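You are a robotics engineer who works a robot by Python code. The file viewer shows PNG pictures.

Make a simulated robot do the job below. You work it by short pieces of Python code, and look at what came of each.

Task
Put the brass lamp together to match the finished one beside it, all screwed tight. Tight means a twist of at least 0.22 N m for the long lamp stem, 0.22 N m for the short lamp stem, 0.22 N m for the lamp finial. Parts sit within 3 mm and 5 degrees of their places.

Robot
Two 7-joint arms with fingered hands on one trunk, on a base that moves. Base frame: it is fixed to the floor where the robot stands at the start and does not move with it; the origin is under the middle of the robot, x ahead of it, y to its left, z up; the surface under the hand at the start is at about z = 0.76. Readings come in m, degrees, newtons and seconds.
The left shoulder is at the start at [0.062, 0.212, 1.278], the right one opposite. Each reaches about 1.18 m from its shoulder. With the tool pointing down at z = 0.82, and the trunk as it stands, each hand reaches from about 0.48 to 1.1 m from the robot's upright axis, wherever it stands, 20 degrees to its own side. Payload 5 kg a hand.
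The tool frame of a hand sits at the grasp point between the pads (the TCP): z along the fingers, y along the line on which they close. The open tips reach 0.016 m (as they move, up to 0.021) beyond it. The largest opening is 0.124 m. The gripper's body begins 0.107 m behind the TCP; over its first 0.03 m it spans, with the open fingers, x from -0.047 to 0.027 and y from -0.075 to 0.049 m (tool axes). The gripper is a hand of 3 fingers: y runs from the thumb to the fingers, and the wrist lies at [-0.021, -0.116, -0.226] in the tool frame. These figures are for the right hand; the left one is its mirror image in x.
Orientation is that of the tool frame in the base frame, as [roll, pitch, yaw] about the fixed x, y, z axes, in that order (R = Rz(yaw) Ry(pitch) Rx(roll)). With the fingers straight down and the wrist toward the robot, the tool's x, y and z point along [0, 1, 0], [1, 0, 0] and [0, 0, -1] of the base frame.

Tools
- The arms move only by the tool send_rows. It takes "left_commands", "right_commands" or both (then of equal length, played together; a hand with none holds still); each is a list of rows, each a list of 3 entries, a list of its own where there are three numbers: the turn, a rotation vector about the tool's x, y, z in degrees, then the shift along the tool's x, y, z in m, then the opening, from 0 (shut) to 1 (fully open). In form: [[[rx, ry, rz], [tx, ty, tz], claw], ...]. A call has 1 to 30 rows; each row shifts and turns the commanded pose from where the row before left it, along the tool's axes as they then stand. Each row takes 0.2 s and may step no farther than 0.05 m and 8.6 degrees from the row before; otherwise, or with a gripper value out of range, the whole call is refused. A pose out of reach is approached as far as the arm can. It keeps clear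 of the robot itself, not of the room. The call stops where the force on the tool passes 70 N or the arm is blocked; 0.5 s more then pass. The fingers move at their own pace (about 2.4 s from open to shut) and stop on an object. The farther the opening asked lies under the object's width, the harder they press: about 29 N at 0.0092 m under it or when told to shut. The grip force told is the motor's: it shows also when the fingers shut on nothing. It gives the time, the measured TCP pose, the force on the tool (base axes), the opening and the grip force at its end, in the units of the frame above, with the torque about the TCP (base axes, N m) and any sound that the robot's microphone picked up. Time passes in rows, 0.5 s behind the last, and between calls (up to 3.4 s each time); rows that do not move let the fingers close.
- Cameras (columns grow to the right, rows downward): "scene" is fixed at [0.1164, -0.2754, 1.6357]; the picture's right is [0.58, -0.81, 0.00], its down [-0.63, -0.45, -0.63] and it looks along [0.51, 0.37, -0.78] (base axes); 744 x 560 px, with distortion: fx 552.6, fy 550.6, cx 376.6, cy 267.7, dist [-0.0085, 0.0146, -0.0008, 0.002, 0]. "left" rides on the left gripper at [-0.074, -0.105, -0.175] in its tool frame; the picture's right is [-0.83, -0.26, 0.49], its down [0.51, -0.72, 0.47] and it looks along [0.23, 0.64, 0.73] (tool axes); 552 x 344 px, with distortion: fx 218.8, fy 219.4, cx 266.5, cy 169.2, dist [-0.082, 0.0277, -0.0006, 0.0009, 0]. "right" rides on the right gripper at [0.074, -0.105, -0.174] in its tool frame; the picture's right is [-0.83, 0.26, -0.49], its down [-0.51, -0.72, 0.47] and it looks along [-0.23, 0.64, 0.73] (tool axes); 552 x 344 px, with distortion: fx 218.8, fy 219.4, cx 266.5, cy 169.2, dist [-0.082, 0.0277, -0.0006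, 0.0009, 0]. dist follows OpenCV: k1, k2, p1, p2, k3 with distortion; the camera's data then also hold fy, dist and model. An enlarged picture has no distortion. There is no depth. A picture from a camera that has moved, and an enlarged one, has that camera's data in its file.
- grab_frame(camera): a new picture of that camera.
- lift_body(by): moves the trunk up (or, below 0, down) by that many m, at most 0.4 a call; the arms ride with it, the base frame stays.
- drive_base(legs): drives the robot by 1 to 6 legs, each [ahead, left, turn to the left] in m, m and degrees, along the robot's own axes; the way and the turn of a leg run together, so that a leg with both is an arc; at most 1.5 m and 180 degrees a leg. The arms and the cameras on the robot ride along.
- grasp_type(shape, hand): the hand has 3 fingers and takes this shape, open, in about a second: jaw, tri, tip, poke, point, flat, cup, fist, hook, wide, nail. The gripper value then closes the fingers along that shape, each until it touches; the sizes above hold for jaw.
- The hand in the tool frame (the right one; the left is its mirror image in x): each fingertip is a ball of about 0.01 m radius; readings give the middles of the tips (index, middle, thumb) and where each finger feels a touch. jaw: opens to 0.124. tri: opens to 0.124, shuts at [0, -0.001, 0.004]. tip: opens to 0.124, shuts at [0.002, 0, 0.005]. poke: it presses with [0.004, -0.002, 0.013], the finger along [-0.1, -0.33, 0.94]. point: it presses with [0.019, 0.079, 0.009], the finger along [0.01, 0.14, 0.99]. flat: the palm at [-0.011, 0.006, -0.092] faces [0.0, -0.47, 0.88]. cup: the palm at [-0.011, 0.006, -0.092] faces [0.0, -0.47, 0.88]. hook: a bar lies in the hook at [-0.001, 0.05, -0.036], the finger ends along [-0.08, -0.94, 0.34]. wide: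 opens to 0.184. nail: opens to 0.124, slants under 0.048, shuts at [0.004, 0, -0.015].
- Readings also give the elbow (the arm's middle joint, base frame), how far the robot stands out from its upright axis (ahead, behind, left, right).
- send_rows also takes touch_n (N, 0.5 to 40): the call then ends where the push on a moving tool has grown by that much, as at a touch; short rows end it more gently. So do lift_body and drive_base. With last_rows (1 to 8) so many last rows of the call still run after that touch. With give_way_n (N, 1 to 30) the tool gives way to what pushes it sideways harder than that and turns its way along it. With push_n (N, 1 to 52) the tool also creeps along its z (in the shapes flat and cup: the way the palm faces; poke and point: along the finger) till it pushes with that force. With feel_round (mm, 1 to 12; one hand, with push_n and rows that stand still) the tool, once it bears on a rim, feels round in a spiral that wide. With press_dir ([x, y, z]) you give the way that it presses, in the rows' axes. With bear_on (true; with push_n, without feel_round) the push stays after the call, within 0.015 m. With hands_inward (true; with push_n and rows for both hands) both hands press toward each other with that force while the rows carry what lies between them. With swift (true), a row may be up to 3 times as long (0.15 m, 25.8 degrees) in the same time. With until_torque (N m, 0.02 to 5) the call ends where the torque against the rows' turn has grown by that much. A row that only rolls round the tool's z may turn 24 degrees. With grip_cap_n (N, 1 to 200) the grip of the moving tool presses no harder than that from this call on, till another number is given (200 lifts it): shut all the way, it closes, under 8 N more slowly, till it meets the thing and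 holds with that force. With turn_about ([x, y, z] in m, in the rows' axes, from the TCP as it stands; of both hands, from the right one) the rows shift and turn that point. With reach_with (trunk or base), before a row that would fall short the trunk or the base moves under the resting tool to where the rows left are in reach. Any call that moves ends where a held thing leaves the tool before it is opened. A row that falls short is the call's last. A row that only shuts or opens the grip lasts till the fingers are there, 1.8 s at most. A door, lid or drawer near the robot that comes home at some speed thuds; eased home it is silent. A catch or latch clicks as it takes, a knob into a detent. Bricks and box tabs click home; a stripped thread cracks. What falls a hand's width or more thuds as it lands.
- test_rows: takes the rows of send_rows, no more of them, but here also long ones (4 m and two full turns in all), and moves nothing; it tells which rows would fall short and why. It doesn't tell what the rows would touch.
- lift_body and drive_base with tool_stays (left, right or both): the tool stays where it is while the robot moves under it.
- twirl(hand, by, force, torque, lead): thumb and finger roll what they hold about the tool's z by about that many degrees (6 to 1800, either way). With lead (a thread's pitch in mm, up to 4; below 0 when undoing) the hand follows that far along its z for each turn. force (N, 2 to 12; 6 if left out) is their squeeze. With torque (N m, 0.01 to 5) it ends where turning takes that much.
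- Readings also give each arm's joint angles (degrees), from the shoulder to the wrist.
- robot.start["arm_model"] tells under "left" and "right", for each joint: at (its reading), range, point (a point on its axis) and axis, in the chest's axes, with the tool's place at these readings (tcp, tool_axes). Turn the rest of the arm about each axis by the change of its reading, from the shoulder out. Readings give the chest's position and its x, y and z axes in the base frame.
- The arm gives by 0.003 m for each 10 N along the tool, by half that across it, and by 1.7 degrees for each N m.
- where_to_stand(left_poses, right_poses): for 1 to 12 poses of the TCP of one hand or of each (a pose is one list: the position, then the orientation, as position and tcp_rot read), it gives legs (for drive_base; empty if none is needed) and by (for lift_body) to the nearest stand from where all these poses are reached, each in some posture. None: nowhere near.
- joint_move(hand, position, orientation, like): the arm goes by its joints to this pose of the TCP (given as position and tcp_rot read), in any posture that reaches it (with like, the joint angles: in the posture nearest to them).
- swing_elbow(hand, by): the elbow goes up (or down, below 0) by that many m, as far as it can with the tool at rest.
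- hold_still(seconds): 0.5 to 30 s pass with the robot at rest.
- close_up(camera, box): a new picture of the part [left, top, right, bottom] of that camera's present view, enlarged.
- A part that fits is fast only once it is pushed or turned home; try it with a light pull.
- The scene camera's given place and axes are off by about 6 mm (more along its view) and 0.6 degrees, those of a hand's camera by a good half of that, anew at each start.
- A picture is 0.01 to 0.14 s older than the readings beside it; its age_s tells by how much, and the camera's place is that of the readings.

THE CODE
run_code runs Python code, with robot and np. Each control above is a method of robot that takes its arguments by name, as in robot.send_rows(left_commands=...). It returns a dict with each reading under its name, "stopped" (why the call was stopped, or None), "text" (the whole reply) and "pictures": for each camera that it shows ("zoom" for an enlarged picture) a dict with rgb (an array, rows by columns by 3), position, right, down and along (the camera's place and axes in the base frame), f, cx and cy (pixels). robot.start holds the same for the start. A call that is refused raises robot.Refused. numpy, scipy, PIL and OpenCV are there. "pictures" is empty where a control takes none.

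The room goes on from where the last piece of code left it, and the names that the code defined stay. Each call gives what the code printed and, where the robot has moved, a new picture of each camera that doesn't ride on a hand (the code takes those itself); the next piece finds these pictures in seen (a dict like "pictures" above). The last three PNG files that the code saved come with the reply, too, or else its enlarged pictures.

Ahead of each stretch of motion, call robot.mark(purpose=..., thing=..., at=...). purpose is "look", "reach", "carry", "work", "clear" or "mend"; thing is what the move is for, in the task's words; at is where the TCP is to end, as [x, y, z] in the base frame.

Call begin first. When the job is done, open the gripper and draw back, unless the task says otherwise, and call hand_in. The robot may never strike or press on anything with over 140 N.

Request:
begin()

```text
The code runs in /workdir/runs/start0.
time_s: 0.0
left_position: [0.6928, 0.48, 1.066]
left_tcp_rot: [-179.9, 0.0, 90.0]
left_contact_force: [-0.3, 0.3, 0.2]
left_wrist_torque: [0.04, 0.01, 0.02]
left_finger_gap: 0.1234
left_gripper_force: 0.1
left_shape: jaw
left_fingertips: [[-0.0095, 0.0714, 0.0049], [0.0161, 0.0714, 0.0051], [-0.0002, -0.0718, 0.0015]]
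left_joint angles: [50.6, 51.0, 1.3, 109.5, 50.3, -93.3, 14.3]
left_elbow: [0.2301, 0.5837, 1.0264]
right_position: [0.668, -0.1848, 1.0533]
right_tcp_rot: [-180.0, 0.0, 89.9]
right_contact_force: [-0.3, 0.7, 0.6]
right_wrist_torque: [0.03, 0.01, -0.04]
right_finger_gap: 0.1236
right_gripper_force: 0.0
right_shape: jaw
right_fingertips: [[0.0088, 0.0709, 0.0047], [-0.0164, 0.0719, 0.005], [0.0003, -0.072, 0.0018]]
right_joint angles: [74.9, 47.1, -42.8, 124.8, -136.1, 97.4, -126.4]
right_elbow: [0.3477, -0.5451, 1.0815]
trunk travel left (down, up): [-0.469, 0.094]
robot x, y, heading: [-0.0023, 0.0007, -0.1]
stands out: [0.788, 0.26, 0.674, 0.638]
chest position: [0.0438, 0.0004, 1.2859]
chest axes: [[0.9162, 0.0, -0.4008], [0.0, 1.0, 0.0], [0.4008, 0.0, 0.9162]]
at 0 s; pictures: scene
```

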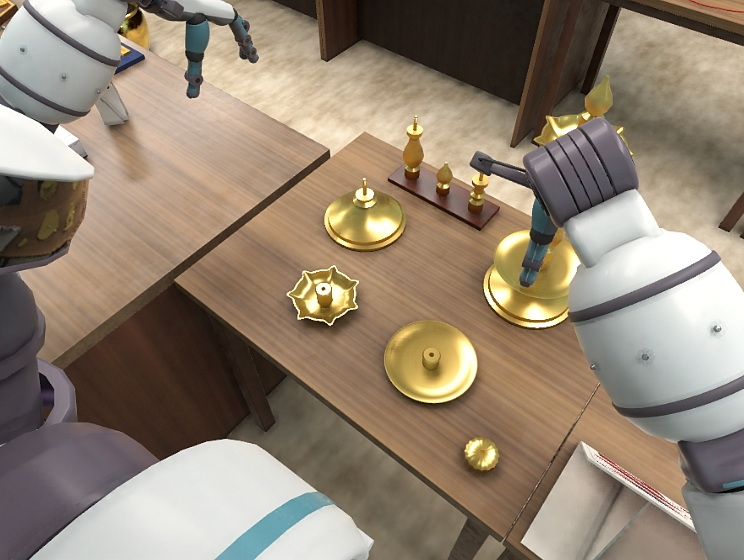

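```python
import numpy as np, cv2, json
from PIL import Image
print(robot.start.keys())
for k,v in robot.start.items():
    if k not in('pictures','text'): print(k, v)
p=robot.start['pictures']['scene']
print({k:v for k,v in p.items() if k!='rgb'})
def save(p,name,scale=1):
    im=Image.fromarray(np.asarray(p['rgb']).astype(np.uint8))
    if scale!=1: im=im.resize((int(im.width*scale),int(im.height*scale)),Image.LANCZOS)
    im.save(name)
L0=robot.grab_frame(camera='left')['pictures']['left']
R0=robot.grab_frame(camera='right')['pictures']['right']
save(L0,'L0.png',2);save(R0,'R0.png',2)
print({k:v for k,v in R0.items() if k!='rgb'})
Z=robot.close_up(camera='scene',box=[260,60,660,360])['pictures']['zoom']
print({k:v for k,v in Z.items() if k!='rgb'}, Z['rgb'].shape)
save(Z,'Z0.png')
```

```text
dict_keys(['stopped', 'text', 'time_s', 'left_position', 'left_tcp_rot', 'left_contact_force', 'left_wrist_torque', 'left_finger_gap', 'left_gripper_force', 'left_shape', 'left_fingertips', 'left_joint angles', 'left_elbow', 'right_position', 'right_tcp_rot', 'right_contact_force', 'right_wrist_torque', 'right_finger_gap', 'right_gripper_force', 'right_shape', 'right_fingertips', 'right_joint angles', 'right_elbow', 'trunk travel left (down, up)', 'robot x, y, heading', 'stands out', 'chest position', 'chest axes', 'pictures', 'arm_model'])
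stopped None
time_s 0.0
left_position [0.6928, 0.48, 1.066]
left_tcp_rot [-179.9, 0.0, 90.0]
left_contact_force [-0.3, 0.3, 0.2]
left_wrist_torque [0.04, 0.01, 0.02]
left_finger_gap 0.1234
left_gripper_force 0.1
left_shape jaw
left_fingertips [[-0.0095, 0.0714, 0.0049], [0.0161, 0.0714, 0.0051], [-0.0002, -0.0718, 0.0015]]
left_joint angles [50.6, 51.0, 1.3, 109.5, 50.3, -93.3, 14.3]
left_elbow [0.2301, 0.5837, 1.0264]
right_position [0.668, -0.1848, 1.0533]
right_tcp_rot [-180.0, 0.0, 89.9]
right_contact_force [-0.3, 0.7, 0.6]
right_wrist_torque [0.03, 0.01, -0.04]
right_finger_gap 0.1236
right_gripper_force 0.0
right_shape jaw
right_fingertips [[0.0088, 0.0709, 0.0047], [-0.0164, 0.0719, 0.005], [0.0003, -0.072, 0.0018]]
right_joint angles [74.9, 47.1, -42.8, 124.8, -136.1, 97.4, -126.4]
right_elbow [0.3477, -0.5451, 1.0815]
trunk travel left (down, up) [-0.469, 0.094]
robot x, y, heading [-0.0023, 0.0007, -0.1]
stands out [0.788, 0.26, 0.674, 0.638]
chest position [0.0438, 0.0004, 1.2859]
chest axes [[0.9162, 0.0, -0.4008], [0.0, 1.0, 0.0], [0.4008, 0.0, 0.9162]]
arm_model {'left': {'at': [50.55, 50.96, 1.27, 109.47, 50.34, -93.33, 14.27], 'range': [[-66.0, 170.0], [-23.0, 147.0], [-147.0, 147.0], [2.0, 144.0], [-164.0, 164.0], [-115.0, 115.0], [-172.0, 172.0]], 'point': [[0.02, 0.1279, 0.0], [0.02, 0.2117, 0.0], [0.0898, 0.3232, -0.0574], [0.275, 0.5838, -0.1633], [0.3589, 0.5755, -0.0444], [0.4863, 0.5018, 0.2174], [0.5342, 0.5017, 0.1904]], 'axis': [[0.0, -1.0, 0.0], [0.6354, 0.0, 0.7722], [-0.4864, -0.7767, 0.4002], [0.6137, -0.6297, -0.4763], [-0.4243, 0.2457, -0.8716], [-0.1209, -0.9692, -0.2144], [-0.8713, 0.0001, 0.4908]], 'slides': [False, False, False, False, False, False, False], 'tcp': [0.6827, 0.4804, 0.0571], 'tool_axes': [[-0.0001, 1.0, -0.0004], [0.9163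, 0.0002, 0.4004], [0.4004, -0.0003, -0.9163]]}, 'right': {'at': [74.89, 47.08, -42.8, 124.81, -136.09, 97.41, -126.44], 'range': [[-66.0, 170.0], [-23.0, 147.0], [-147.0, 147.0], [2.0, 144.0], [-164.0, 164.0], [-115.0, 115.0], [-172.0, 172.0]], 'point': [[0.02, -0.128, 0.0], [0.02, -0.2117, 0.0], [0.1143, -0.3168, -0.0255], [0.3586, -0.5454, -0.0642], [0.4167, -0.4448, 0.0239], [0.4696, -0.2052, 0.197], [0.5175, -0.2052, 0.17]], 'axis': [[0.0, -1.0, 0.0], [-0.2607, 0.0, -0.9654], [0.6574, -0.7323, -0.1776], [-0.3415, -0.4996, 0.7961], [0.1761, 0.798, 0.5764], [-0.3942, 0.5937, -0.7015], [0.8718, -0.0001, -0.4899]], 'slides': [False, False, False, False, False, False, False], 'tcp': [0.6661, -0.1839, 0.0369], 'tool_axes': [[0.0, 1.0, -0.0003], [0.9159, 0.0001, 0.4014], [0.4014, -0.0002, -0.9159]]}}
{'position': array([ 0.1164, -0.2754,  1.6357]), 'right': array([ 0.5831, -0.8124,  0.    ]), 'down': array([-0.6328, -0.4542, -0.6271]), 'along': array([ 0.5095,  0.3657, -0.7789]), 'f': 552.6, 'cx': 376.6, 'cy': 267.7, 'fy': 550.6, 'dist': array([-0.0085,  0.0146, -0.0008,  0.002 ,  0.    ]), 'model': 'radial', 'age_s': 0.035}
{'position': array([ 0.5646, -0.1099,  1.2285]), 'right': array([ 0.2612, -0.83  ,  0.493 ]), 'down': array([-0.722 , -0.5069, -0.4709]), 'along': array([ 0.6407, -0.2329, -0.7317]), 'f': 218.8, 'cx': 266.5, 'cy': 169.2, 'fy': 219.4, 'dist': array([-0.082 ,  0.0277, -0.0006,  0.0009,  0.    ]), 'model': 'radial', 'age_s': 0.023}
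{'position': array([ 0.1164, -0.2754,  1.6357]), 'right': array([ 0.5831, -0.8124,  0.    ]), 'down': array([-0.6328, -0.4542, -0.6271]), 'along': array([ 0.5095,  0.3657, -0.7789]), 'f': 1028.1, 'cx': 217.5, 'cy': 389.8, 'age_s': 0.035} (564, 744, 3)
at 0 s; pictures: L0.png, R0.png, Z0.png
```

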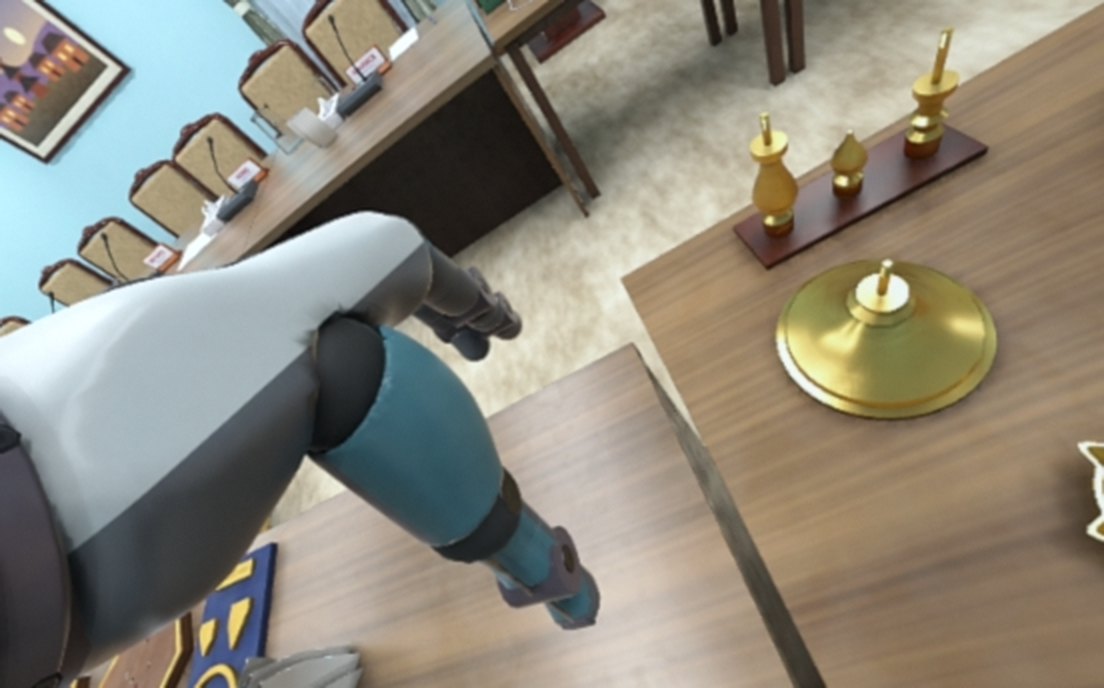

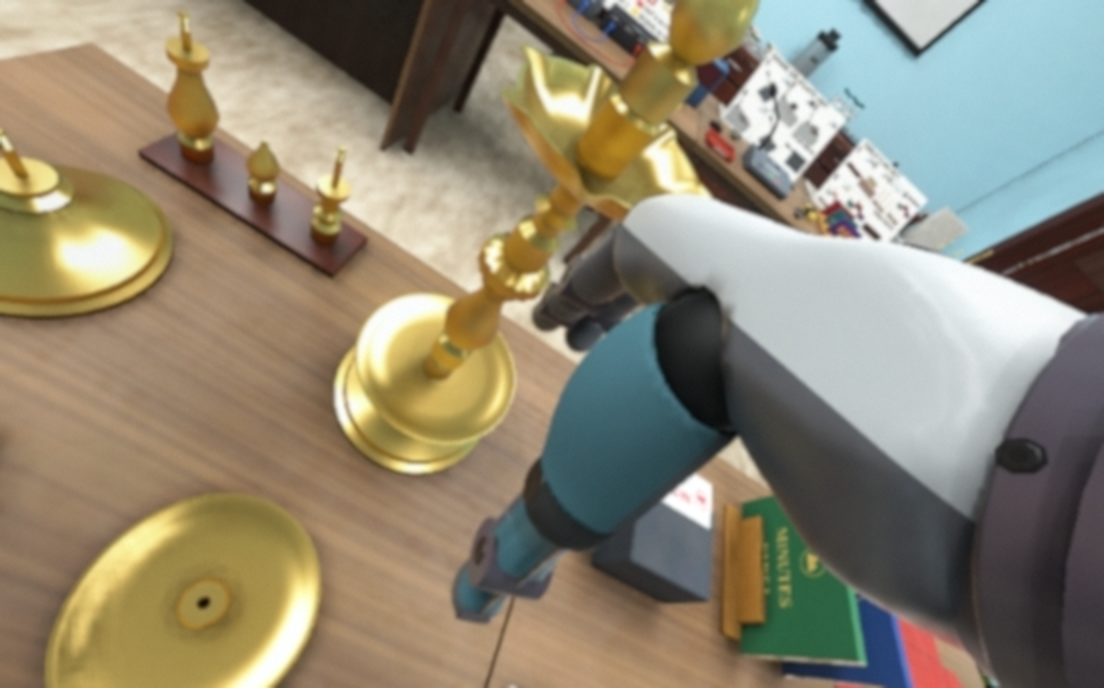

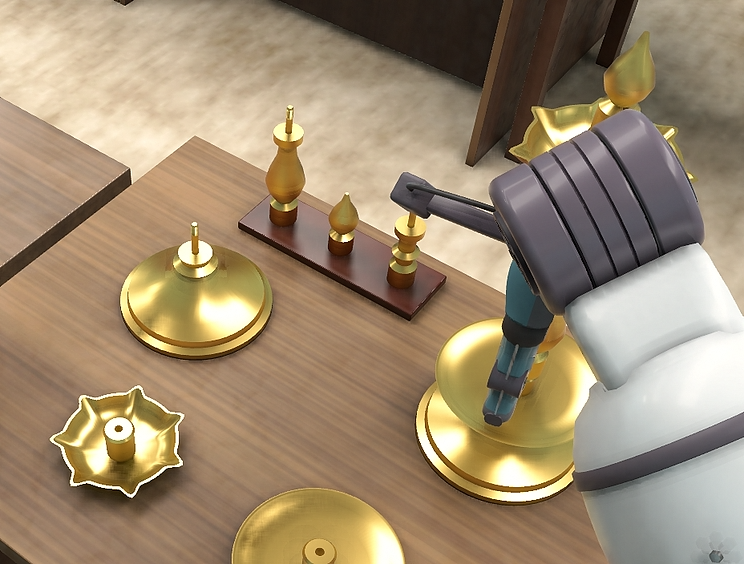

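```python
def zoom(cam,box,name=None):
    z=robot.close_up(camera=cam,box=list(box))['pictures']['zoom']
    if name: save(z,name)
    return z
ZR=zoom('right',[150,0,400,250],'a.png')
ZR2=zoom('right',[200,60,320,200],'b.png')
ZS=zoom('scene',[380,105,510,235],'c.png')
```

```text
at 0 s; pictures: a.png, b.png, c.png
```

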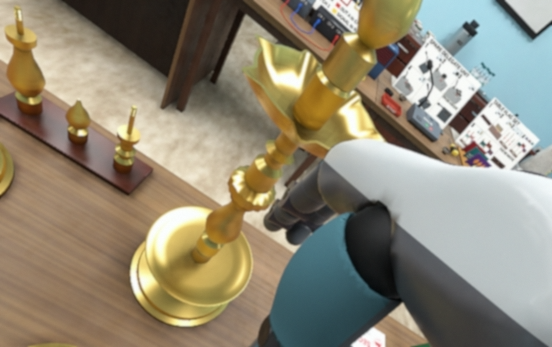

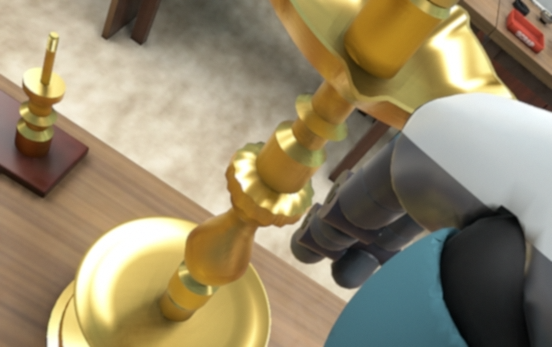

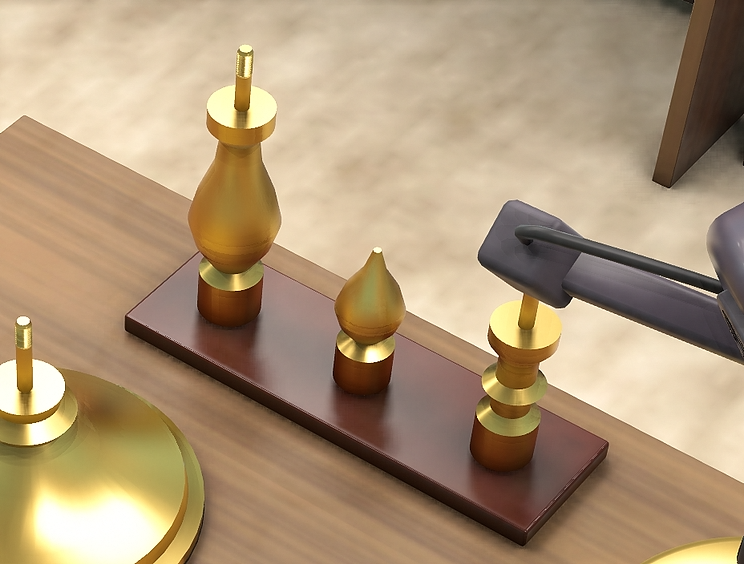

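```python
ZK=zoom('scene',[435,415,530,490],'a.png')
ZD=zoom('scene',[370,310,495,410],'b.png')
ZB=zoom('scene',[270,250,380,335],'c.png')
```

```text
at 0 s; pictures: a.png, b.png, c.png
```

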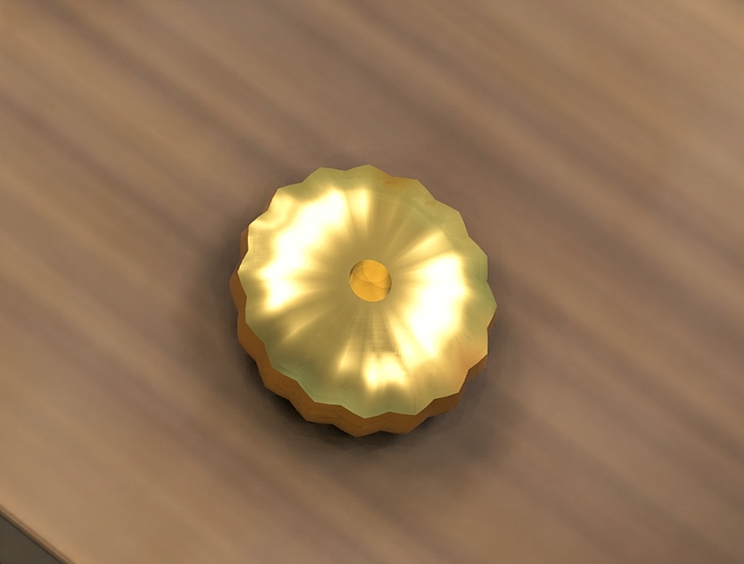

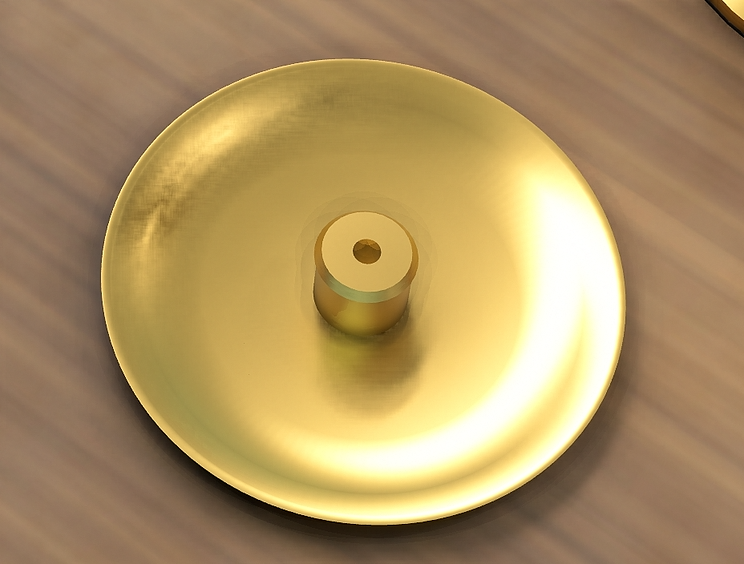

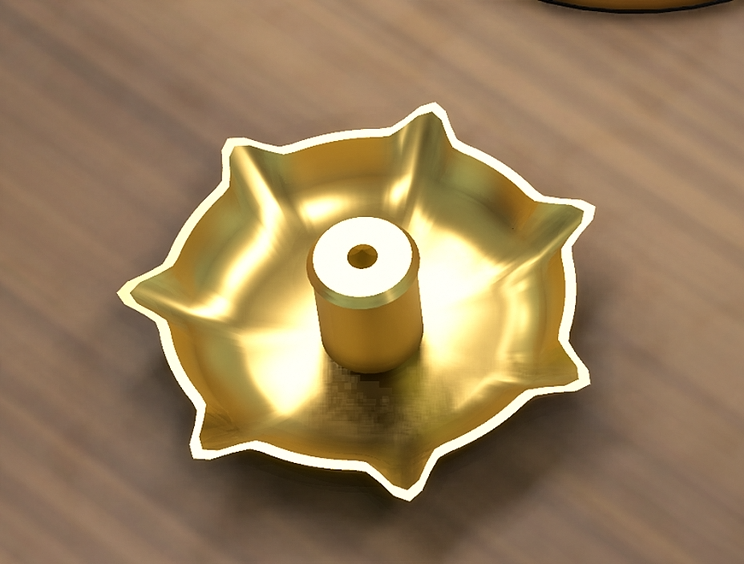

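```python
ZBa=zoom('scene',[310,165,425,255],'a.png')
ZL1=zoom('left',[380,115,510,215],'b.png')
ZL2=zoom('left',[355,5,505,135],'c.png')
for z in (ZBa,ZL1,ZL2): print(z['rgb'].shape, z['f'],z['cx'],z['cy'])
```

```text
(564, 744, 3) 3450.9 429.1 643.9
(347, 552, 3) 715.7 -336.0 187.0
(347, 552, 3) 545.9 -151.5 432.7
at 0 s; pictures: a.png, b.png, c.png
```

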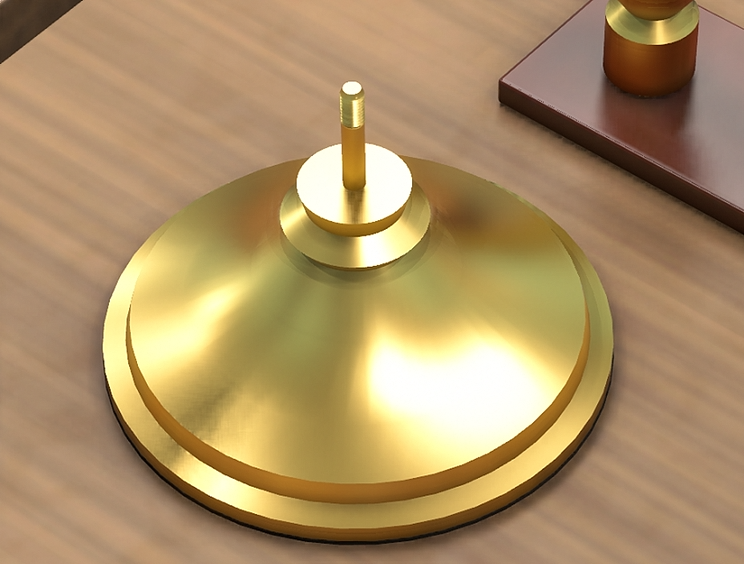

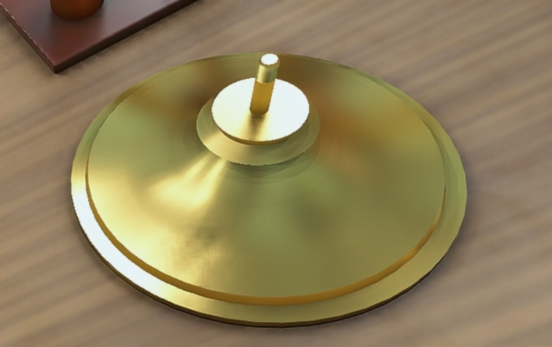

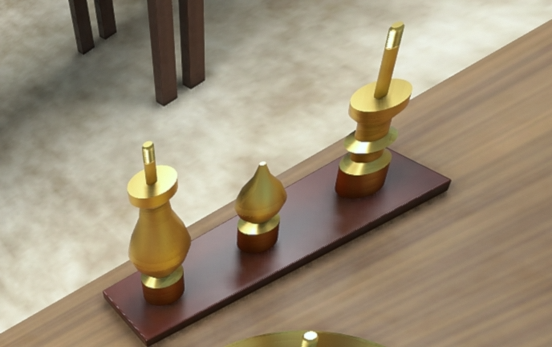

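```python
ZR3=zoom('right',[0,50,100,165],'a.png')
ZR4=zoom('right',[60,0,190,140],'b.png')
ZR5=zoom('right',[15,240,170,344],'c.png')
for z in (ZR3,ZR4,ZR5): print(z['rgb'].shape, z['f'],z['cx'],z['cy'])
```

```text
(347, 552, 3) 620.0 856.5 358.5
(347, 552, 3) 505.9 619.9 414.5
(347, 552, 3) 666.0 835.4 -220.5
at 0 s; pictures: a.png, b.png, c.png
```

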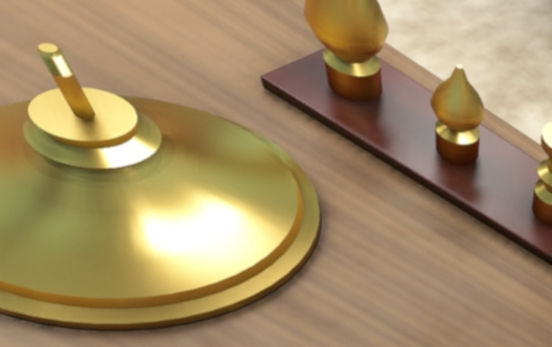

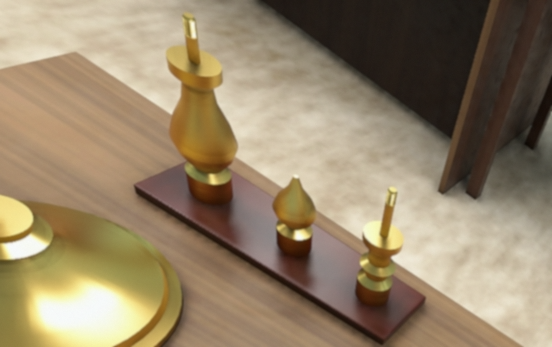

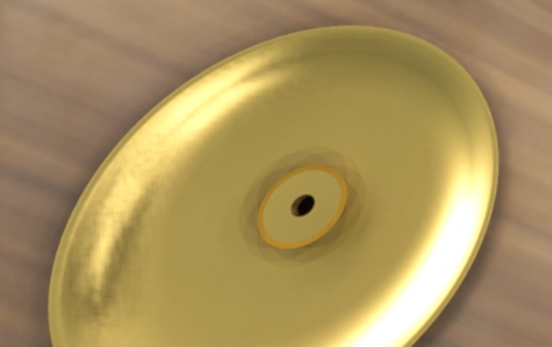

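```python
from scipy.spatial.transform import Rotation as Rot
from scipy.optimize import least_squares
def axes(p):
    M=np.array([p['right'],p['down'],p['along']],float)
    U,S,Vt=np.linalg.svd(M); return U@Vt
def ray(p,u,v):
    f=p['f']; fy=p.get('fy',f)
    if p.get('dist') is not None:
        K=np.array([[f,0,p['cx']],[0,fy,p['cy']],[0,0,1]])
        x,y=cv2.undistortPointsIter(np.array([[[u,v]]],float),K,np.array(p['dist'],float),None,None,(3,100,1e-10))[0,0]
    else: x,y=(u-p['cx'])/f,(v-p['cy'])/fy
    d=axes(p).T@np.array([x,y,1.]); return np.array(p['position'],float),d/np.linalg.norm(d)
def proj(p,X):
    X=np.atleast_2d(X); c=(X-np.array(p['position']))@axes(p).T
    x,y=c[:,0]/c[:,2],c[:,1]/c[:,2]
    if p.get('dist') is not None:
        k1,k2,p1,p2,k3=p['dist']; r2=x*x+y*y; g=1+k1*r2+k2*r2*r2+k3*r2**3
        x,y=x*g+2*p1*x*y+p2*(r2+2*x*x), y*g+p1*(r2+2*y*y)+2*p2*x*y
    return np.stack([x*p['f']+p['cx'],y*p.get('fy',p['f'])+p['cy']],1)
def atz(p,u,v,z):
    o,d=ray(p,u,v); return o+d*(z-o[2])/d[2]
def tri(obs):
    A=np.zeros((3,3));b=np.zeros(3);rs=[ray(*o) for o in obs]
    for o,d in rs:
        P=np.eye(3)-np.outer(d,d);A+=P;b+=P@o
    X=np.linalg.solve(A,b)
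    return X,[round(float(np.linalg.norm(np.cross(X-o,d)))*1000,1) for o,d in rs]
np.set_printoptions(precision=4,suppress=True,linewidth=150)
pts={
'base_tip':[(ZBa,352,88),(ZL1,269,59.5),(ZR3,48,48)],
'base_top':[(ZBa,354,184),(ZL1,260,109),(ZR3,83,115)],
'long_tip':[(ZS,245,49),(ZL2,148,144),(ZR4,187.5,16)],
'long_top':[(ZS,242,107),(ZL2,152,182),(ZR4,194,61)],
'fin_tip':[(ZS,377.5,250),(ZL2,262.5,163.5),(ZR4,296,177),(ZR3,460,66)],
'short_tip':[(ZL2,397,24),(ZR4,393,190)],
'short_top':[(ZS,525,323),(ZL2,380,95),(ZR4,384,234)],
'rackA':[(ZS,125,317),(ZL2,147,341),(ZR4,135,186),(ZR3,262,78)],
'rackB':[(ZS,527,530),(ZL2,451,180),(ZR4,381,337)],
'rackC':[(ZS,608,443),(ZR4,425,297)],
'dish_top':[(ZD,367,251),(ZR5,302.5,205.5)],
'tablecorner':[(ZS,24,115),(L0,311.5,139),(ZR4,75,52)],
}
for k,o in pts.items():
    X,r=tri(o);print(k,X,r)
    if len(o)>2:
        print('     L-R',*tri(o[1:3]))
```

```text
base_tip [0.7664 0.2224 0.8912] [5.6, 0.5, 5.5]
     L-R [0.7656 0.2216 0.8874] [2.4, 2.4]
base_top [0.7656 0.2219 0.8501] [5.8, 0.7, 6.1]
     L-R [0.7649 0.2212 0.8456] [2.7, 2.7]
long_tip [0.9321 0.2138 0.9449] [6.2, 0.4, 6.1]
     L-R [0.9305 0.2133 0.9421] [3.0, 3.0]
long_top [0.9323 0.2136 0.9113] [6.4, 0.5, 5.8]
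     L-R [0.931  0.2131 0.9082] [2.6, 2.6]
fin_tip [0.9278 0.1289 0.8657] [7.3, 1.1, 4.7, 3.7]
     L-R [0.9276 0.1283 0.8634] [2.8, 2.8]
short_tip [0.9235 0.0441 0.916 ] [2.8, 2.8]
short_top [0.9242 0.0454 0.8679] [5.3, 0.4, 5.0]
     L-R [0.9237 0.0443 0.8646] [2.2, 2.2]
rackA [0.8947 0.253  0.7796] [8.8, 1.1, 5.1, 4.8]
     L-R [0.8952 0.2527 0.7758] [2.8, 2.8]
rackB [0.8826 0.0092 0.7848] [5.3, 1.0, 4.7]
     L-R [0.8816 0.0089 0.7816] [2.0, 2.0]
rackC [ 0.8716 -0.0231  0.8778] [2.0, 2.0]
dish_top [ 0.5553 -0.0771  0.8126] [1.7, 1.7]
tablecorner [1.0048 0.4013 0.7749] [9.2, 1.3, 7.9]
     L-R [1.0045 0.4013 0.7687] [3.0, 3.0]
at 0 s; pictures: none, as the robot has not moved
```

```python
def pose(r,h):
    return np.array(r[h+'_position'],float), Rot.from_euler('xyz',r[h+'_tcp_rot'],degrees=True).as_matrix()
def tips(r,h):
    p,R=pose(r,h); return np.array(r[h+'_fingertips'])@R.T+p
def circ(c,r,n=60,R=None):
    a=np.linspace(0,2*np.pi,n,endpoint=False); P=np.stack([r*np.cos(a),r*np.sin(a),0*a],1)
    if R is not None: P=P@R.T
    return P+np.array(c)
def draw(p,sets,name=None,scale=1,col=(255,0,0)):
    im=np.ascontiguousarray(np.asarray(p['rgb']).astype(np.uint8))
    if scale!=1: im=cv2.resize(im,None,fx=scale,fy=scale,interpolation=cv2.INTER_CUBIC)
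    for S in sets:
        for u,v in proj(p,S):
            if abs(u)<5000 and abs(v)<5000:
                cv2.circle(im,(int(round(((u+.5)*scale-.5)*16)),int(round(((v+.5)*scale-.5)*16))),16,col,-1,cv2.LINE_AA,4)
    if name: Image.fromarray(im).save(name)
    return im
def ball(p,c,r=0.01):
    d=c-p['position'];d/=np.linalg.norm(d);a=np.cross(d,[0,0.3,1]);a/=np.linalg.norm(a);b=np.cross(d,a)
    return np.vstack([circ(c,r,24,np.stack([a,b,d],1)),c])
S=robot.start
ZT1=zoom('scene',[170,20,280,105]); ZT2=zoom('scene',[465,140,600,300])
draw(ZT1,[ball(ZT1,c) for c in tips(S,'left')],'a.png')
draw(ZT2,[ball(ZT2,c) for c in tips(S,'right')]+[R0['position']],'b.png')
ZT3=zoom('right',[200,120,330,320]);ZT4=zoom('left',[200,120,330,320])
a=draw(ZT3,[ball(ZT3,c) for c in tips(S,'right')],scale=2);b=draw(ZT4,[ball(ZT4,c) for c in tips(S,'left')],scale=2)
Image.fromarray(np.vstack([a,b])).save('c.png')
```

```text
at 0 s; pictures: a.png, b.png, c.png
```

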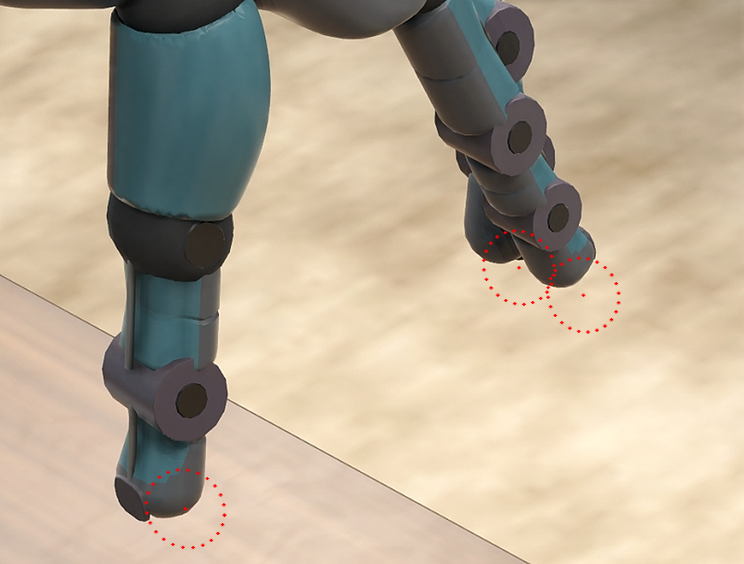

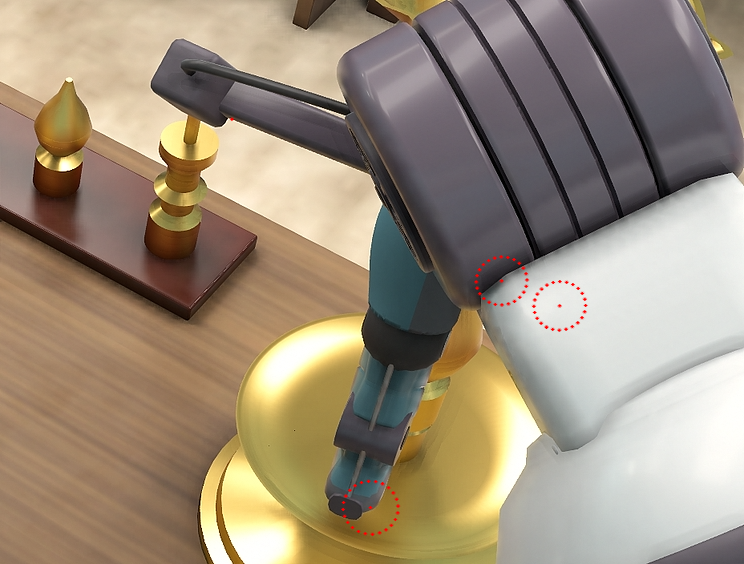

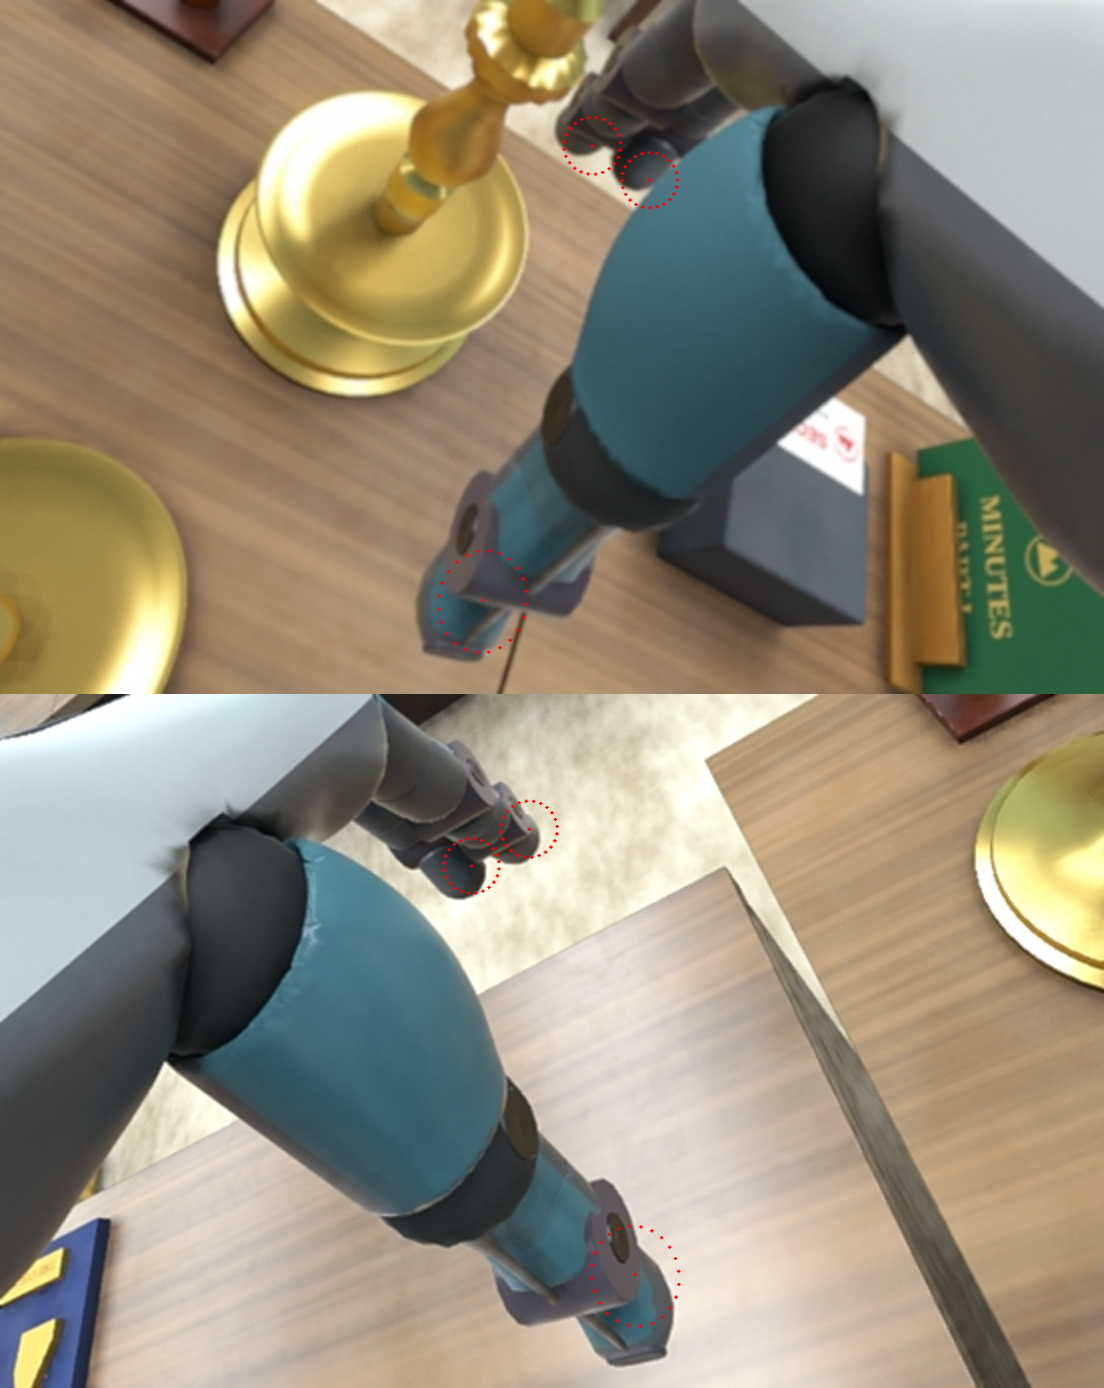

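```python
for p in (ZBa,ZS,ZD,ZK,ZB,ZT1,ZT2,Z,S['pictures']['scene']): p['cam']='scene'
for p in (L0,ZL1,ZL2,ZT4): p['cam']='left'
for p in (R0,ZR,ZR2,ZR3,ZR4,ZR5,ZT3): p['cam']='right'
def zoom(cam,box,name=None):
    z=robot.close_up(camera=cam,box=[int(round(b)) for b in box])['pictures']['zoom']; z['cam']=cam
    if name: save(z,name)
    return z
def grab(cam,name=None,scale=2):
    z=robot.grab_frame(camera=cam)['pictures'][cam]; z['cam']=cam
    if name: save(z,name,scale)
    return z
CAL={c:np.zeros(6) for c in('scene','left','right')}
def cor(p,cal=None):
    d=(cal or CAL)[p['cam']]; M=axes(p)
    q=dict(p); q['position']=np.array(p['position'])+M.T@d[:3]
    M2=(M.T@Rot.from_rotvec(d[3:]).as_matrix()).T
    q['right'],q['down'],q['along']=M2; return q
del pts['rackC']
known=[] # (pic,u,v,X,sigma_m)
tl,tr=tips(S,'left'),tips(S,'right')
known+=[(ZT1,557,252,tl[0],.0015),(ZT1,498,230,tl[1],.0015),(ZT1,162,477,tl[2],.0015),(ZT2,354,490,tr[2],.002)]
known+=[(ZT3,291,64,tr[0],.0015),(ZT3,320,80.5,tr[1],.0015),(ZT3,232.5,302,tr[2],.003)]
known+=[(ZT4,257.5,72,tl[0],.0015),(ZT4,229.5,89,tl[1],.0015),(ZT4,315,307,tl[2],.003)]
def BA(verbose=True):
    names=list(pts); cams=['scene','left','right']
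    X0=[tri([(cor(p),u,v) for p,u,v in pts[n]])[0] for n in names]
    x0=np.concatenate([CAL[c] for c in cams]+X0)
    def res(x):
        cal={c:x[6*i:6*i+6] for i,c in enumerate(cams)}; r=[]; cache={}
        def C(p):
            if id(p) not in cache: cache[id(p)]=cor(p,cal)
            return cache[id(p)]
        for i,n in enumerate(names):
            X=x[18+3*i:21+3*i]
            for p,u,v in pts[n]:
                q=C(p); D=np.linalg.norm(X-q['position']); s=np.hypot(1.0,0.0004*q['f']/D)
                r+=list((proj(q,X)[0]-[u,v])/s)
        for p,u,v,X,sg in known:
            q=C(p); D=np.linalg.norm(X-q['position']); r+=list((proj(q,X)[0]-[u,v])/(sg*q['f']/D))
        for c in cams:
            k=1 if c=='scene' else .55
            r+=list(cal[c]/(k*np.array([.004,.004,.007,.007,.007,.007])))
        return np.array(r)
    o=least_squares(res,x0,x_scale=1e-3,loss='soft_l1',f_scale=2)
    for i,c in enumerate(cams): CAL[c]=o.x[6*i:6*i+6].copy()
    cov=np.linalg.inv(o.jac.T@o.jac); sd=np.sqrt(np.diag(cov))
    W={n:o.x[18+3*i:21+3*i] for i,n in enumerate(names)}
    if verbose:
        for i,c in enumerate(cams): print(c,CAL[c][:3]*1000,np.degrees(CAL[c][3:]),'sd',(sd[6*i:6*i+3]*1000).round(1),np.degrees(sd[6*i+3:6*i+6]).round(2))
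        for i,n in enumerate(names): print(n,W[n],(sd[18+3*i:21+3*i]*1000).round(1),tri([(cor(p),u,v) for p,u,v in pts[n]])[1])
        print('cost',o.cost)
    return W
W=BA()
for p,u,v,X,sg in known: print(p['cam'],(proj(cor(p),X)[0]-[u,v])*np.linalg.norm(X-p['position'])/p['f']*1000)
```

```text
scene [ 1.9989 -1.4055 -1.673 ] [-0.6463  0.1467  0.1495] sd [2.8 2.7 2.7] [0.16 0.15 0.12]
left [ 3.2196 -2.1427  4.8074] [0.0415 0.0684 0.2553] sd [1.3 1.2 2.4] [0.18 0.2  0.15]
right [3.0761 3.2811 4.6488] [-0.0482  0.1645  0.6674] sd [1.1 1.3 1.9] [0.17 0.18 0.12]
base_tip [0.7708 0.2182 0.883 ] [1.8 1.2 2.3] [0.1, 0.1, 0.1]
base_top [0.7702 0.218  0.8412] [1.9 1.2 2.5] [0.2, 0.2, 0.4]
long_tip [0.9374 0.2082 0.9373] [2.5 1.2 2.3] [0.1, 0.3, 0.3]
long_top [0.9378 0.2082 0.9032] [2.6 1.2 2.5] [0.2, 0.1, 0.2]
fin_tip [0.9337 0.1232 0.8582] [2.7 1.1 2.7] [0.2, 0.1, 0.5, 0.5]
short_tip [0.9292 0.038  0.9104] [2.8 1.1 2.7] [0.6, 0.6]
short_top [0.9289 0.0389 0.859 ] [2.8 1.1 2.9] [0.4, 0.0, 0.4]
rackA [0.9016 0.249  0.771 ] [2.6 1.4 3.1] [0.5, 0.3, 0.3, 0.3]
rackB [0.8879 0.0021 0.7738] [2.8 1.2 3.4] [1.4, 0.2, 1.3]
dish_top [ 0.5587 -0.0803  0.7918] [1.5 1.  3.3] [0.1, 0.1]
tablecorner [1.0144 0.3985 0.7635] [4.  2.9 4.1] [0.6, 0.9, 0.6]
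cost 21.175325042353716
scene [1.1122 1.3052]
scene [-0.7002 -0.4633]
scene [-0.003  -1.3212]
scene [ 1.6042 -1.007 ]
right [-0.5044  2.1638]
right [-0.1908  2.7951]
right [ 1.0165 -1.8139]
left [ 0.8464 -1.2616]
left [0.0809 0.0102]
left [-1.8718 -3.2139]
at 0 s; pictures: none, as the robot has not moved
```

```python
def rz(p,u,v,xy):
    o,d=ray(cor(p),u,v); w=np.array(xy[:2])-o[:2]; t=w@d[:2]/(d[:2]@d[:2]); X=o+t*d
    return round(float(np.linalg.norm(X[:2]-xy[:2])),4), round(float(X[2]),4)
def fitcirc(p,uv,z):
    P=np.array([atz(cor(p),u,v,z)[:2] for u,v in uv]); A=np.c_[2*P,np.ones(len(P))]
    s=np.linalg.lstsq(A,(P**2).sum(1),rcond=None)[0]; r=np.sqrt(s[2]+s[0]**2+s[1]**2)
    return s[:2],round(float(r),4),round(float(np.std(np.linalg.norm(P-s[:2],axis=1))),4)
B=W['base_top']
print('base', [rz(ZBa,*q,B) for q in[(103,345),(614,345),(297,183),(412,183),(280,213),(431,212),(342,150),(365,150),(341,125),(128,315),(590,315)]])
for z in(.76,.763,.766): print(z,fitcirc(ZBa,[(104,365),(150,468),(250,526),(360,545),(480,522),(570,455),(612,375)],z))
Lg=W['long_top']
print('long',[rz(ZS,*q,Lg) for q in[(206,107),(277,107),(207,122),(276,122),(219,146),(261,146),(188,218),(281,222),(198,268),(263,270),(198,303),(261,305),(236,70),(253,70)]])
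Sh=W['short_top']
print('short',[rz(ZS,*q,Sh) for q in[(489,321),(560,325),(488,337),(558,341),(498,362),(537,366),(481,382),(547,388),(476,410),(541,416),(471,445),(535,450)]])
F=W['fin_tip']
print('fin',[rz(ZS,*q,F) for q in[(334,305),(406,308),(335,342),(396,345),(333,372),(392,374),(366,270),(388,270)]])
D=W['dish_top']
print('dish',[rz(ZD,*q,D) for q in[(101,285),(626,300),(323,251),(411,251),(315,256),(419,257),(313,293),(410,297),(353,251),(381,251)]])
for z in(.775,.78,.785): print(z,fitcirc(ZD,[(101,285),(130,165),(220,85),(345,58),(480,95),(590,195),(626,300),(590,420),(500,497),(385,524),(240,490),(140,395)],z))
for z in(.79,.80,.81): print('bowl top',z,atz(cor(ZB),362,256,z),fitcirc(ZB,[(313,256),(362,216),(412,256),(362,296)],z), fitcirc(ZB,[(117,293),(229,139),(435,101),(595,208),(590,381),(410,501),(193,457)],z))
for z in(.775,.785,.795): print('knob top',z,atz(cor(ZK),371,280,z),fitcirc(ZK,[(350,280),(371,259),(392,280),(371,302)],z), fitcirc(ZK,[(237,272),(277,189),(368,164),(459,211),(496,306),(459,393),(363,419),(272,368)],z))
print('finished lamp', fitcirc(Z,[(416,420),(440,472),(480,496),(520,502),(570,488)],.763))
```

```text
base [(0.087, 0.7769), (0.0885, 0.7717), (0.0184, 0.8426), (0.0192, 0.8416), (0.0245, 0.8294), (0.0255, 0.8285), (0.0034, 0.8566), (0.004, 0.8564), (0.0035, 0.8677), (0.0776, 0.7893), (0.0798, 0.7849)]
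0.76 (array([0.772 , 0.2189]), 0.0881, 0.0005)
0.763 (array([0.7698, 0.2172]), 0.0878, 0.0005)
0.766 (array([0.7675, 0.2155]), 0.0875, 0.0005)
long [(0.0173, 0.9022), (0.0172, 0.9045), (0.0165, 0.8932), (0.0173, 0.8955), (0.0099, 0.8788), (0.0108, 0.8802), (0.0235, 0.8324), (0.0239, 0.8332), (0.0171, 0.7991), (0.0168, 0.8003), (0.0161, 0.7748), (0.0172, 0.776), (0.0039, 0.9246), (0.0043, 0.9252)]
short [(0.0171, 0.8567), (0.0159, 0.8616), (0.0162, 0.8466), (0.0166, 0.8515), (0.0093, 0.8316), (0.0093, 0.8333), (0.0156, 0.8169), (0.0162, 0.8205), (0.0155, 0.7978), (0.0162, 0.8014), (0.0148, 0.7733), (0.0168, 0.7777)]
fin [(0.0182, 0.8199), (0.0176, 0.8232), (0.0156, 0.7951), (0.0152, 0.7977), (0.0148, 0.7742), (0.0153, 0.7775), (0.0045, 0.8447), (0.0062, 0.8462)]
dish [(0.0819, 0.7659), (0.0788, 0.8124), (0.0135, 0.7877), (0.0131, 0.7971), (0.0157, 0.784), (0.0158, 0.7946), (0.0148, 0.7604), (0.0154, 0.7689), (0.0044, 0.7904), (0.0041, 0.7934)]
0.775 (array([ 0.5578, -0.0799]), 0.0816, 0.0008)
0.78 (array([ 0.5553, -0.0811]), 0.0811, 0.0008)
0.785 (array([ 0.5527, -0.0822]), 0.0807, 0.0008)
bowl top 0.79 [0.5613 0.1625 0.79  ] (array([0.5615, 0.1625]), 0.0142, 0.0) (array([0.552 , 0.1532]), 0.0712, 0.0003)
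bowl top 0.8 [0.5561 0.1573 0.8   ] (array([0.5563, 0.1573]), 0.014, 0.0) (array([0.5469, 0.1481]), 0.0703, 0.0003)
bowl top 0.81 [0.5508 0.1521 0.81  ] (array([0.551 , 0.1521]), 0.0139, 0.0) (array([0.5417, 0.143 ]), 0.0695, 0.0003)
knob top 0.775 [ 0.465  -0.2339  0.775 ] (array([ 0.465 , -0.2339]), 0.0045, 0.0001) (array([ 0.4628, -0.234 ]), 0.0271, 0.0001)
knob top 0.785 [ 0.461  -0.2344  0.785 ] (array([ 0.4609, -0.2344]), 0.0044, 0.0001) (array([ 0.4588, -0.2345]), 0.0268, 0.0001)
knob top 0.795 [ 0.457  -0.2349  0.795 ] (array([ 0.4569, -0.2349]), 0.0044, 0.0001) (array([ 0.4548, -0.235 ]), 0.0265, 0.0001)
finished lamp (array([ 0.8107, -0.1528]), 0.0915, 0.0005)
at 0 s; pictures: none, as the robot has not moved
```

```python
prof={'base':[(.088,0.002),(.079,.022),(.025,.067),(.019,.079)],
'dish':[(.081,.012),(.015,.003),(.0155,.028),(.0133,.030)],
'long':[(.0168,0),(.0168,.026),(.0237,.060),(.0103,.106),(.0172,.121),(.0172,.130)],
'knob':[(.027,.011)],
'short':[(.016,0),(.016,.026),(.016,.046),(.0093,.059),(.0165,.076),(.0165,.086)],
'bowl':[(.06,.023),(.016,.038),(.014,.040)],
'fin':[(.015,0),(.0153,.023),(.018,.048),(.005,.072),(.001,.085)]}
H={'base':.079,'dish':.030,'long':.130,'knob':.022,'short':.086,'bowl':.040,'fin':.085}
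def stack(xy,z=.762,parts=list(H)):
    out=[]
    for n in parts:
        out+=[circ([xy[0],xy[1],z+h],r,int(20+600*r)) for r,h in prof[n]]; z+=H[n]
    return out
ZF=zoom('right',[150,110,280,245]); ZF2=zoom('right',[220,0,400,160]); ZF3=zoom('scene',[470,60,680,340])
ft=tri([(cor(Z),646,33)]+[(cor(Z),646,33.01)]) if False else None
print(atz(cor(Z),646,33,.762+sum(H.values())))
FL=np.array([.808,-.152])
a=draw(cor(ZF),stack(FL),'a.png',2);b=draw(cor(ZF2),stack(FL),'b.png',2);c=draw(cor(ZF3),stack(FL),'c.png',1.5)
```

```text
[ 0.8018 -0.1516  1.234 ]
at 0 s; pictures: a.png, b.png, c.png
```

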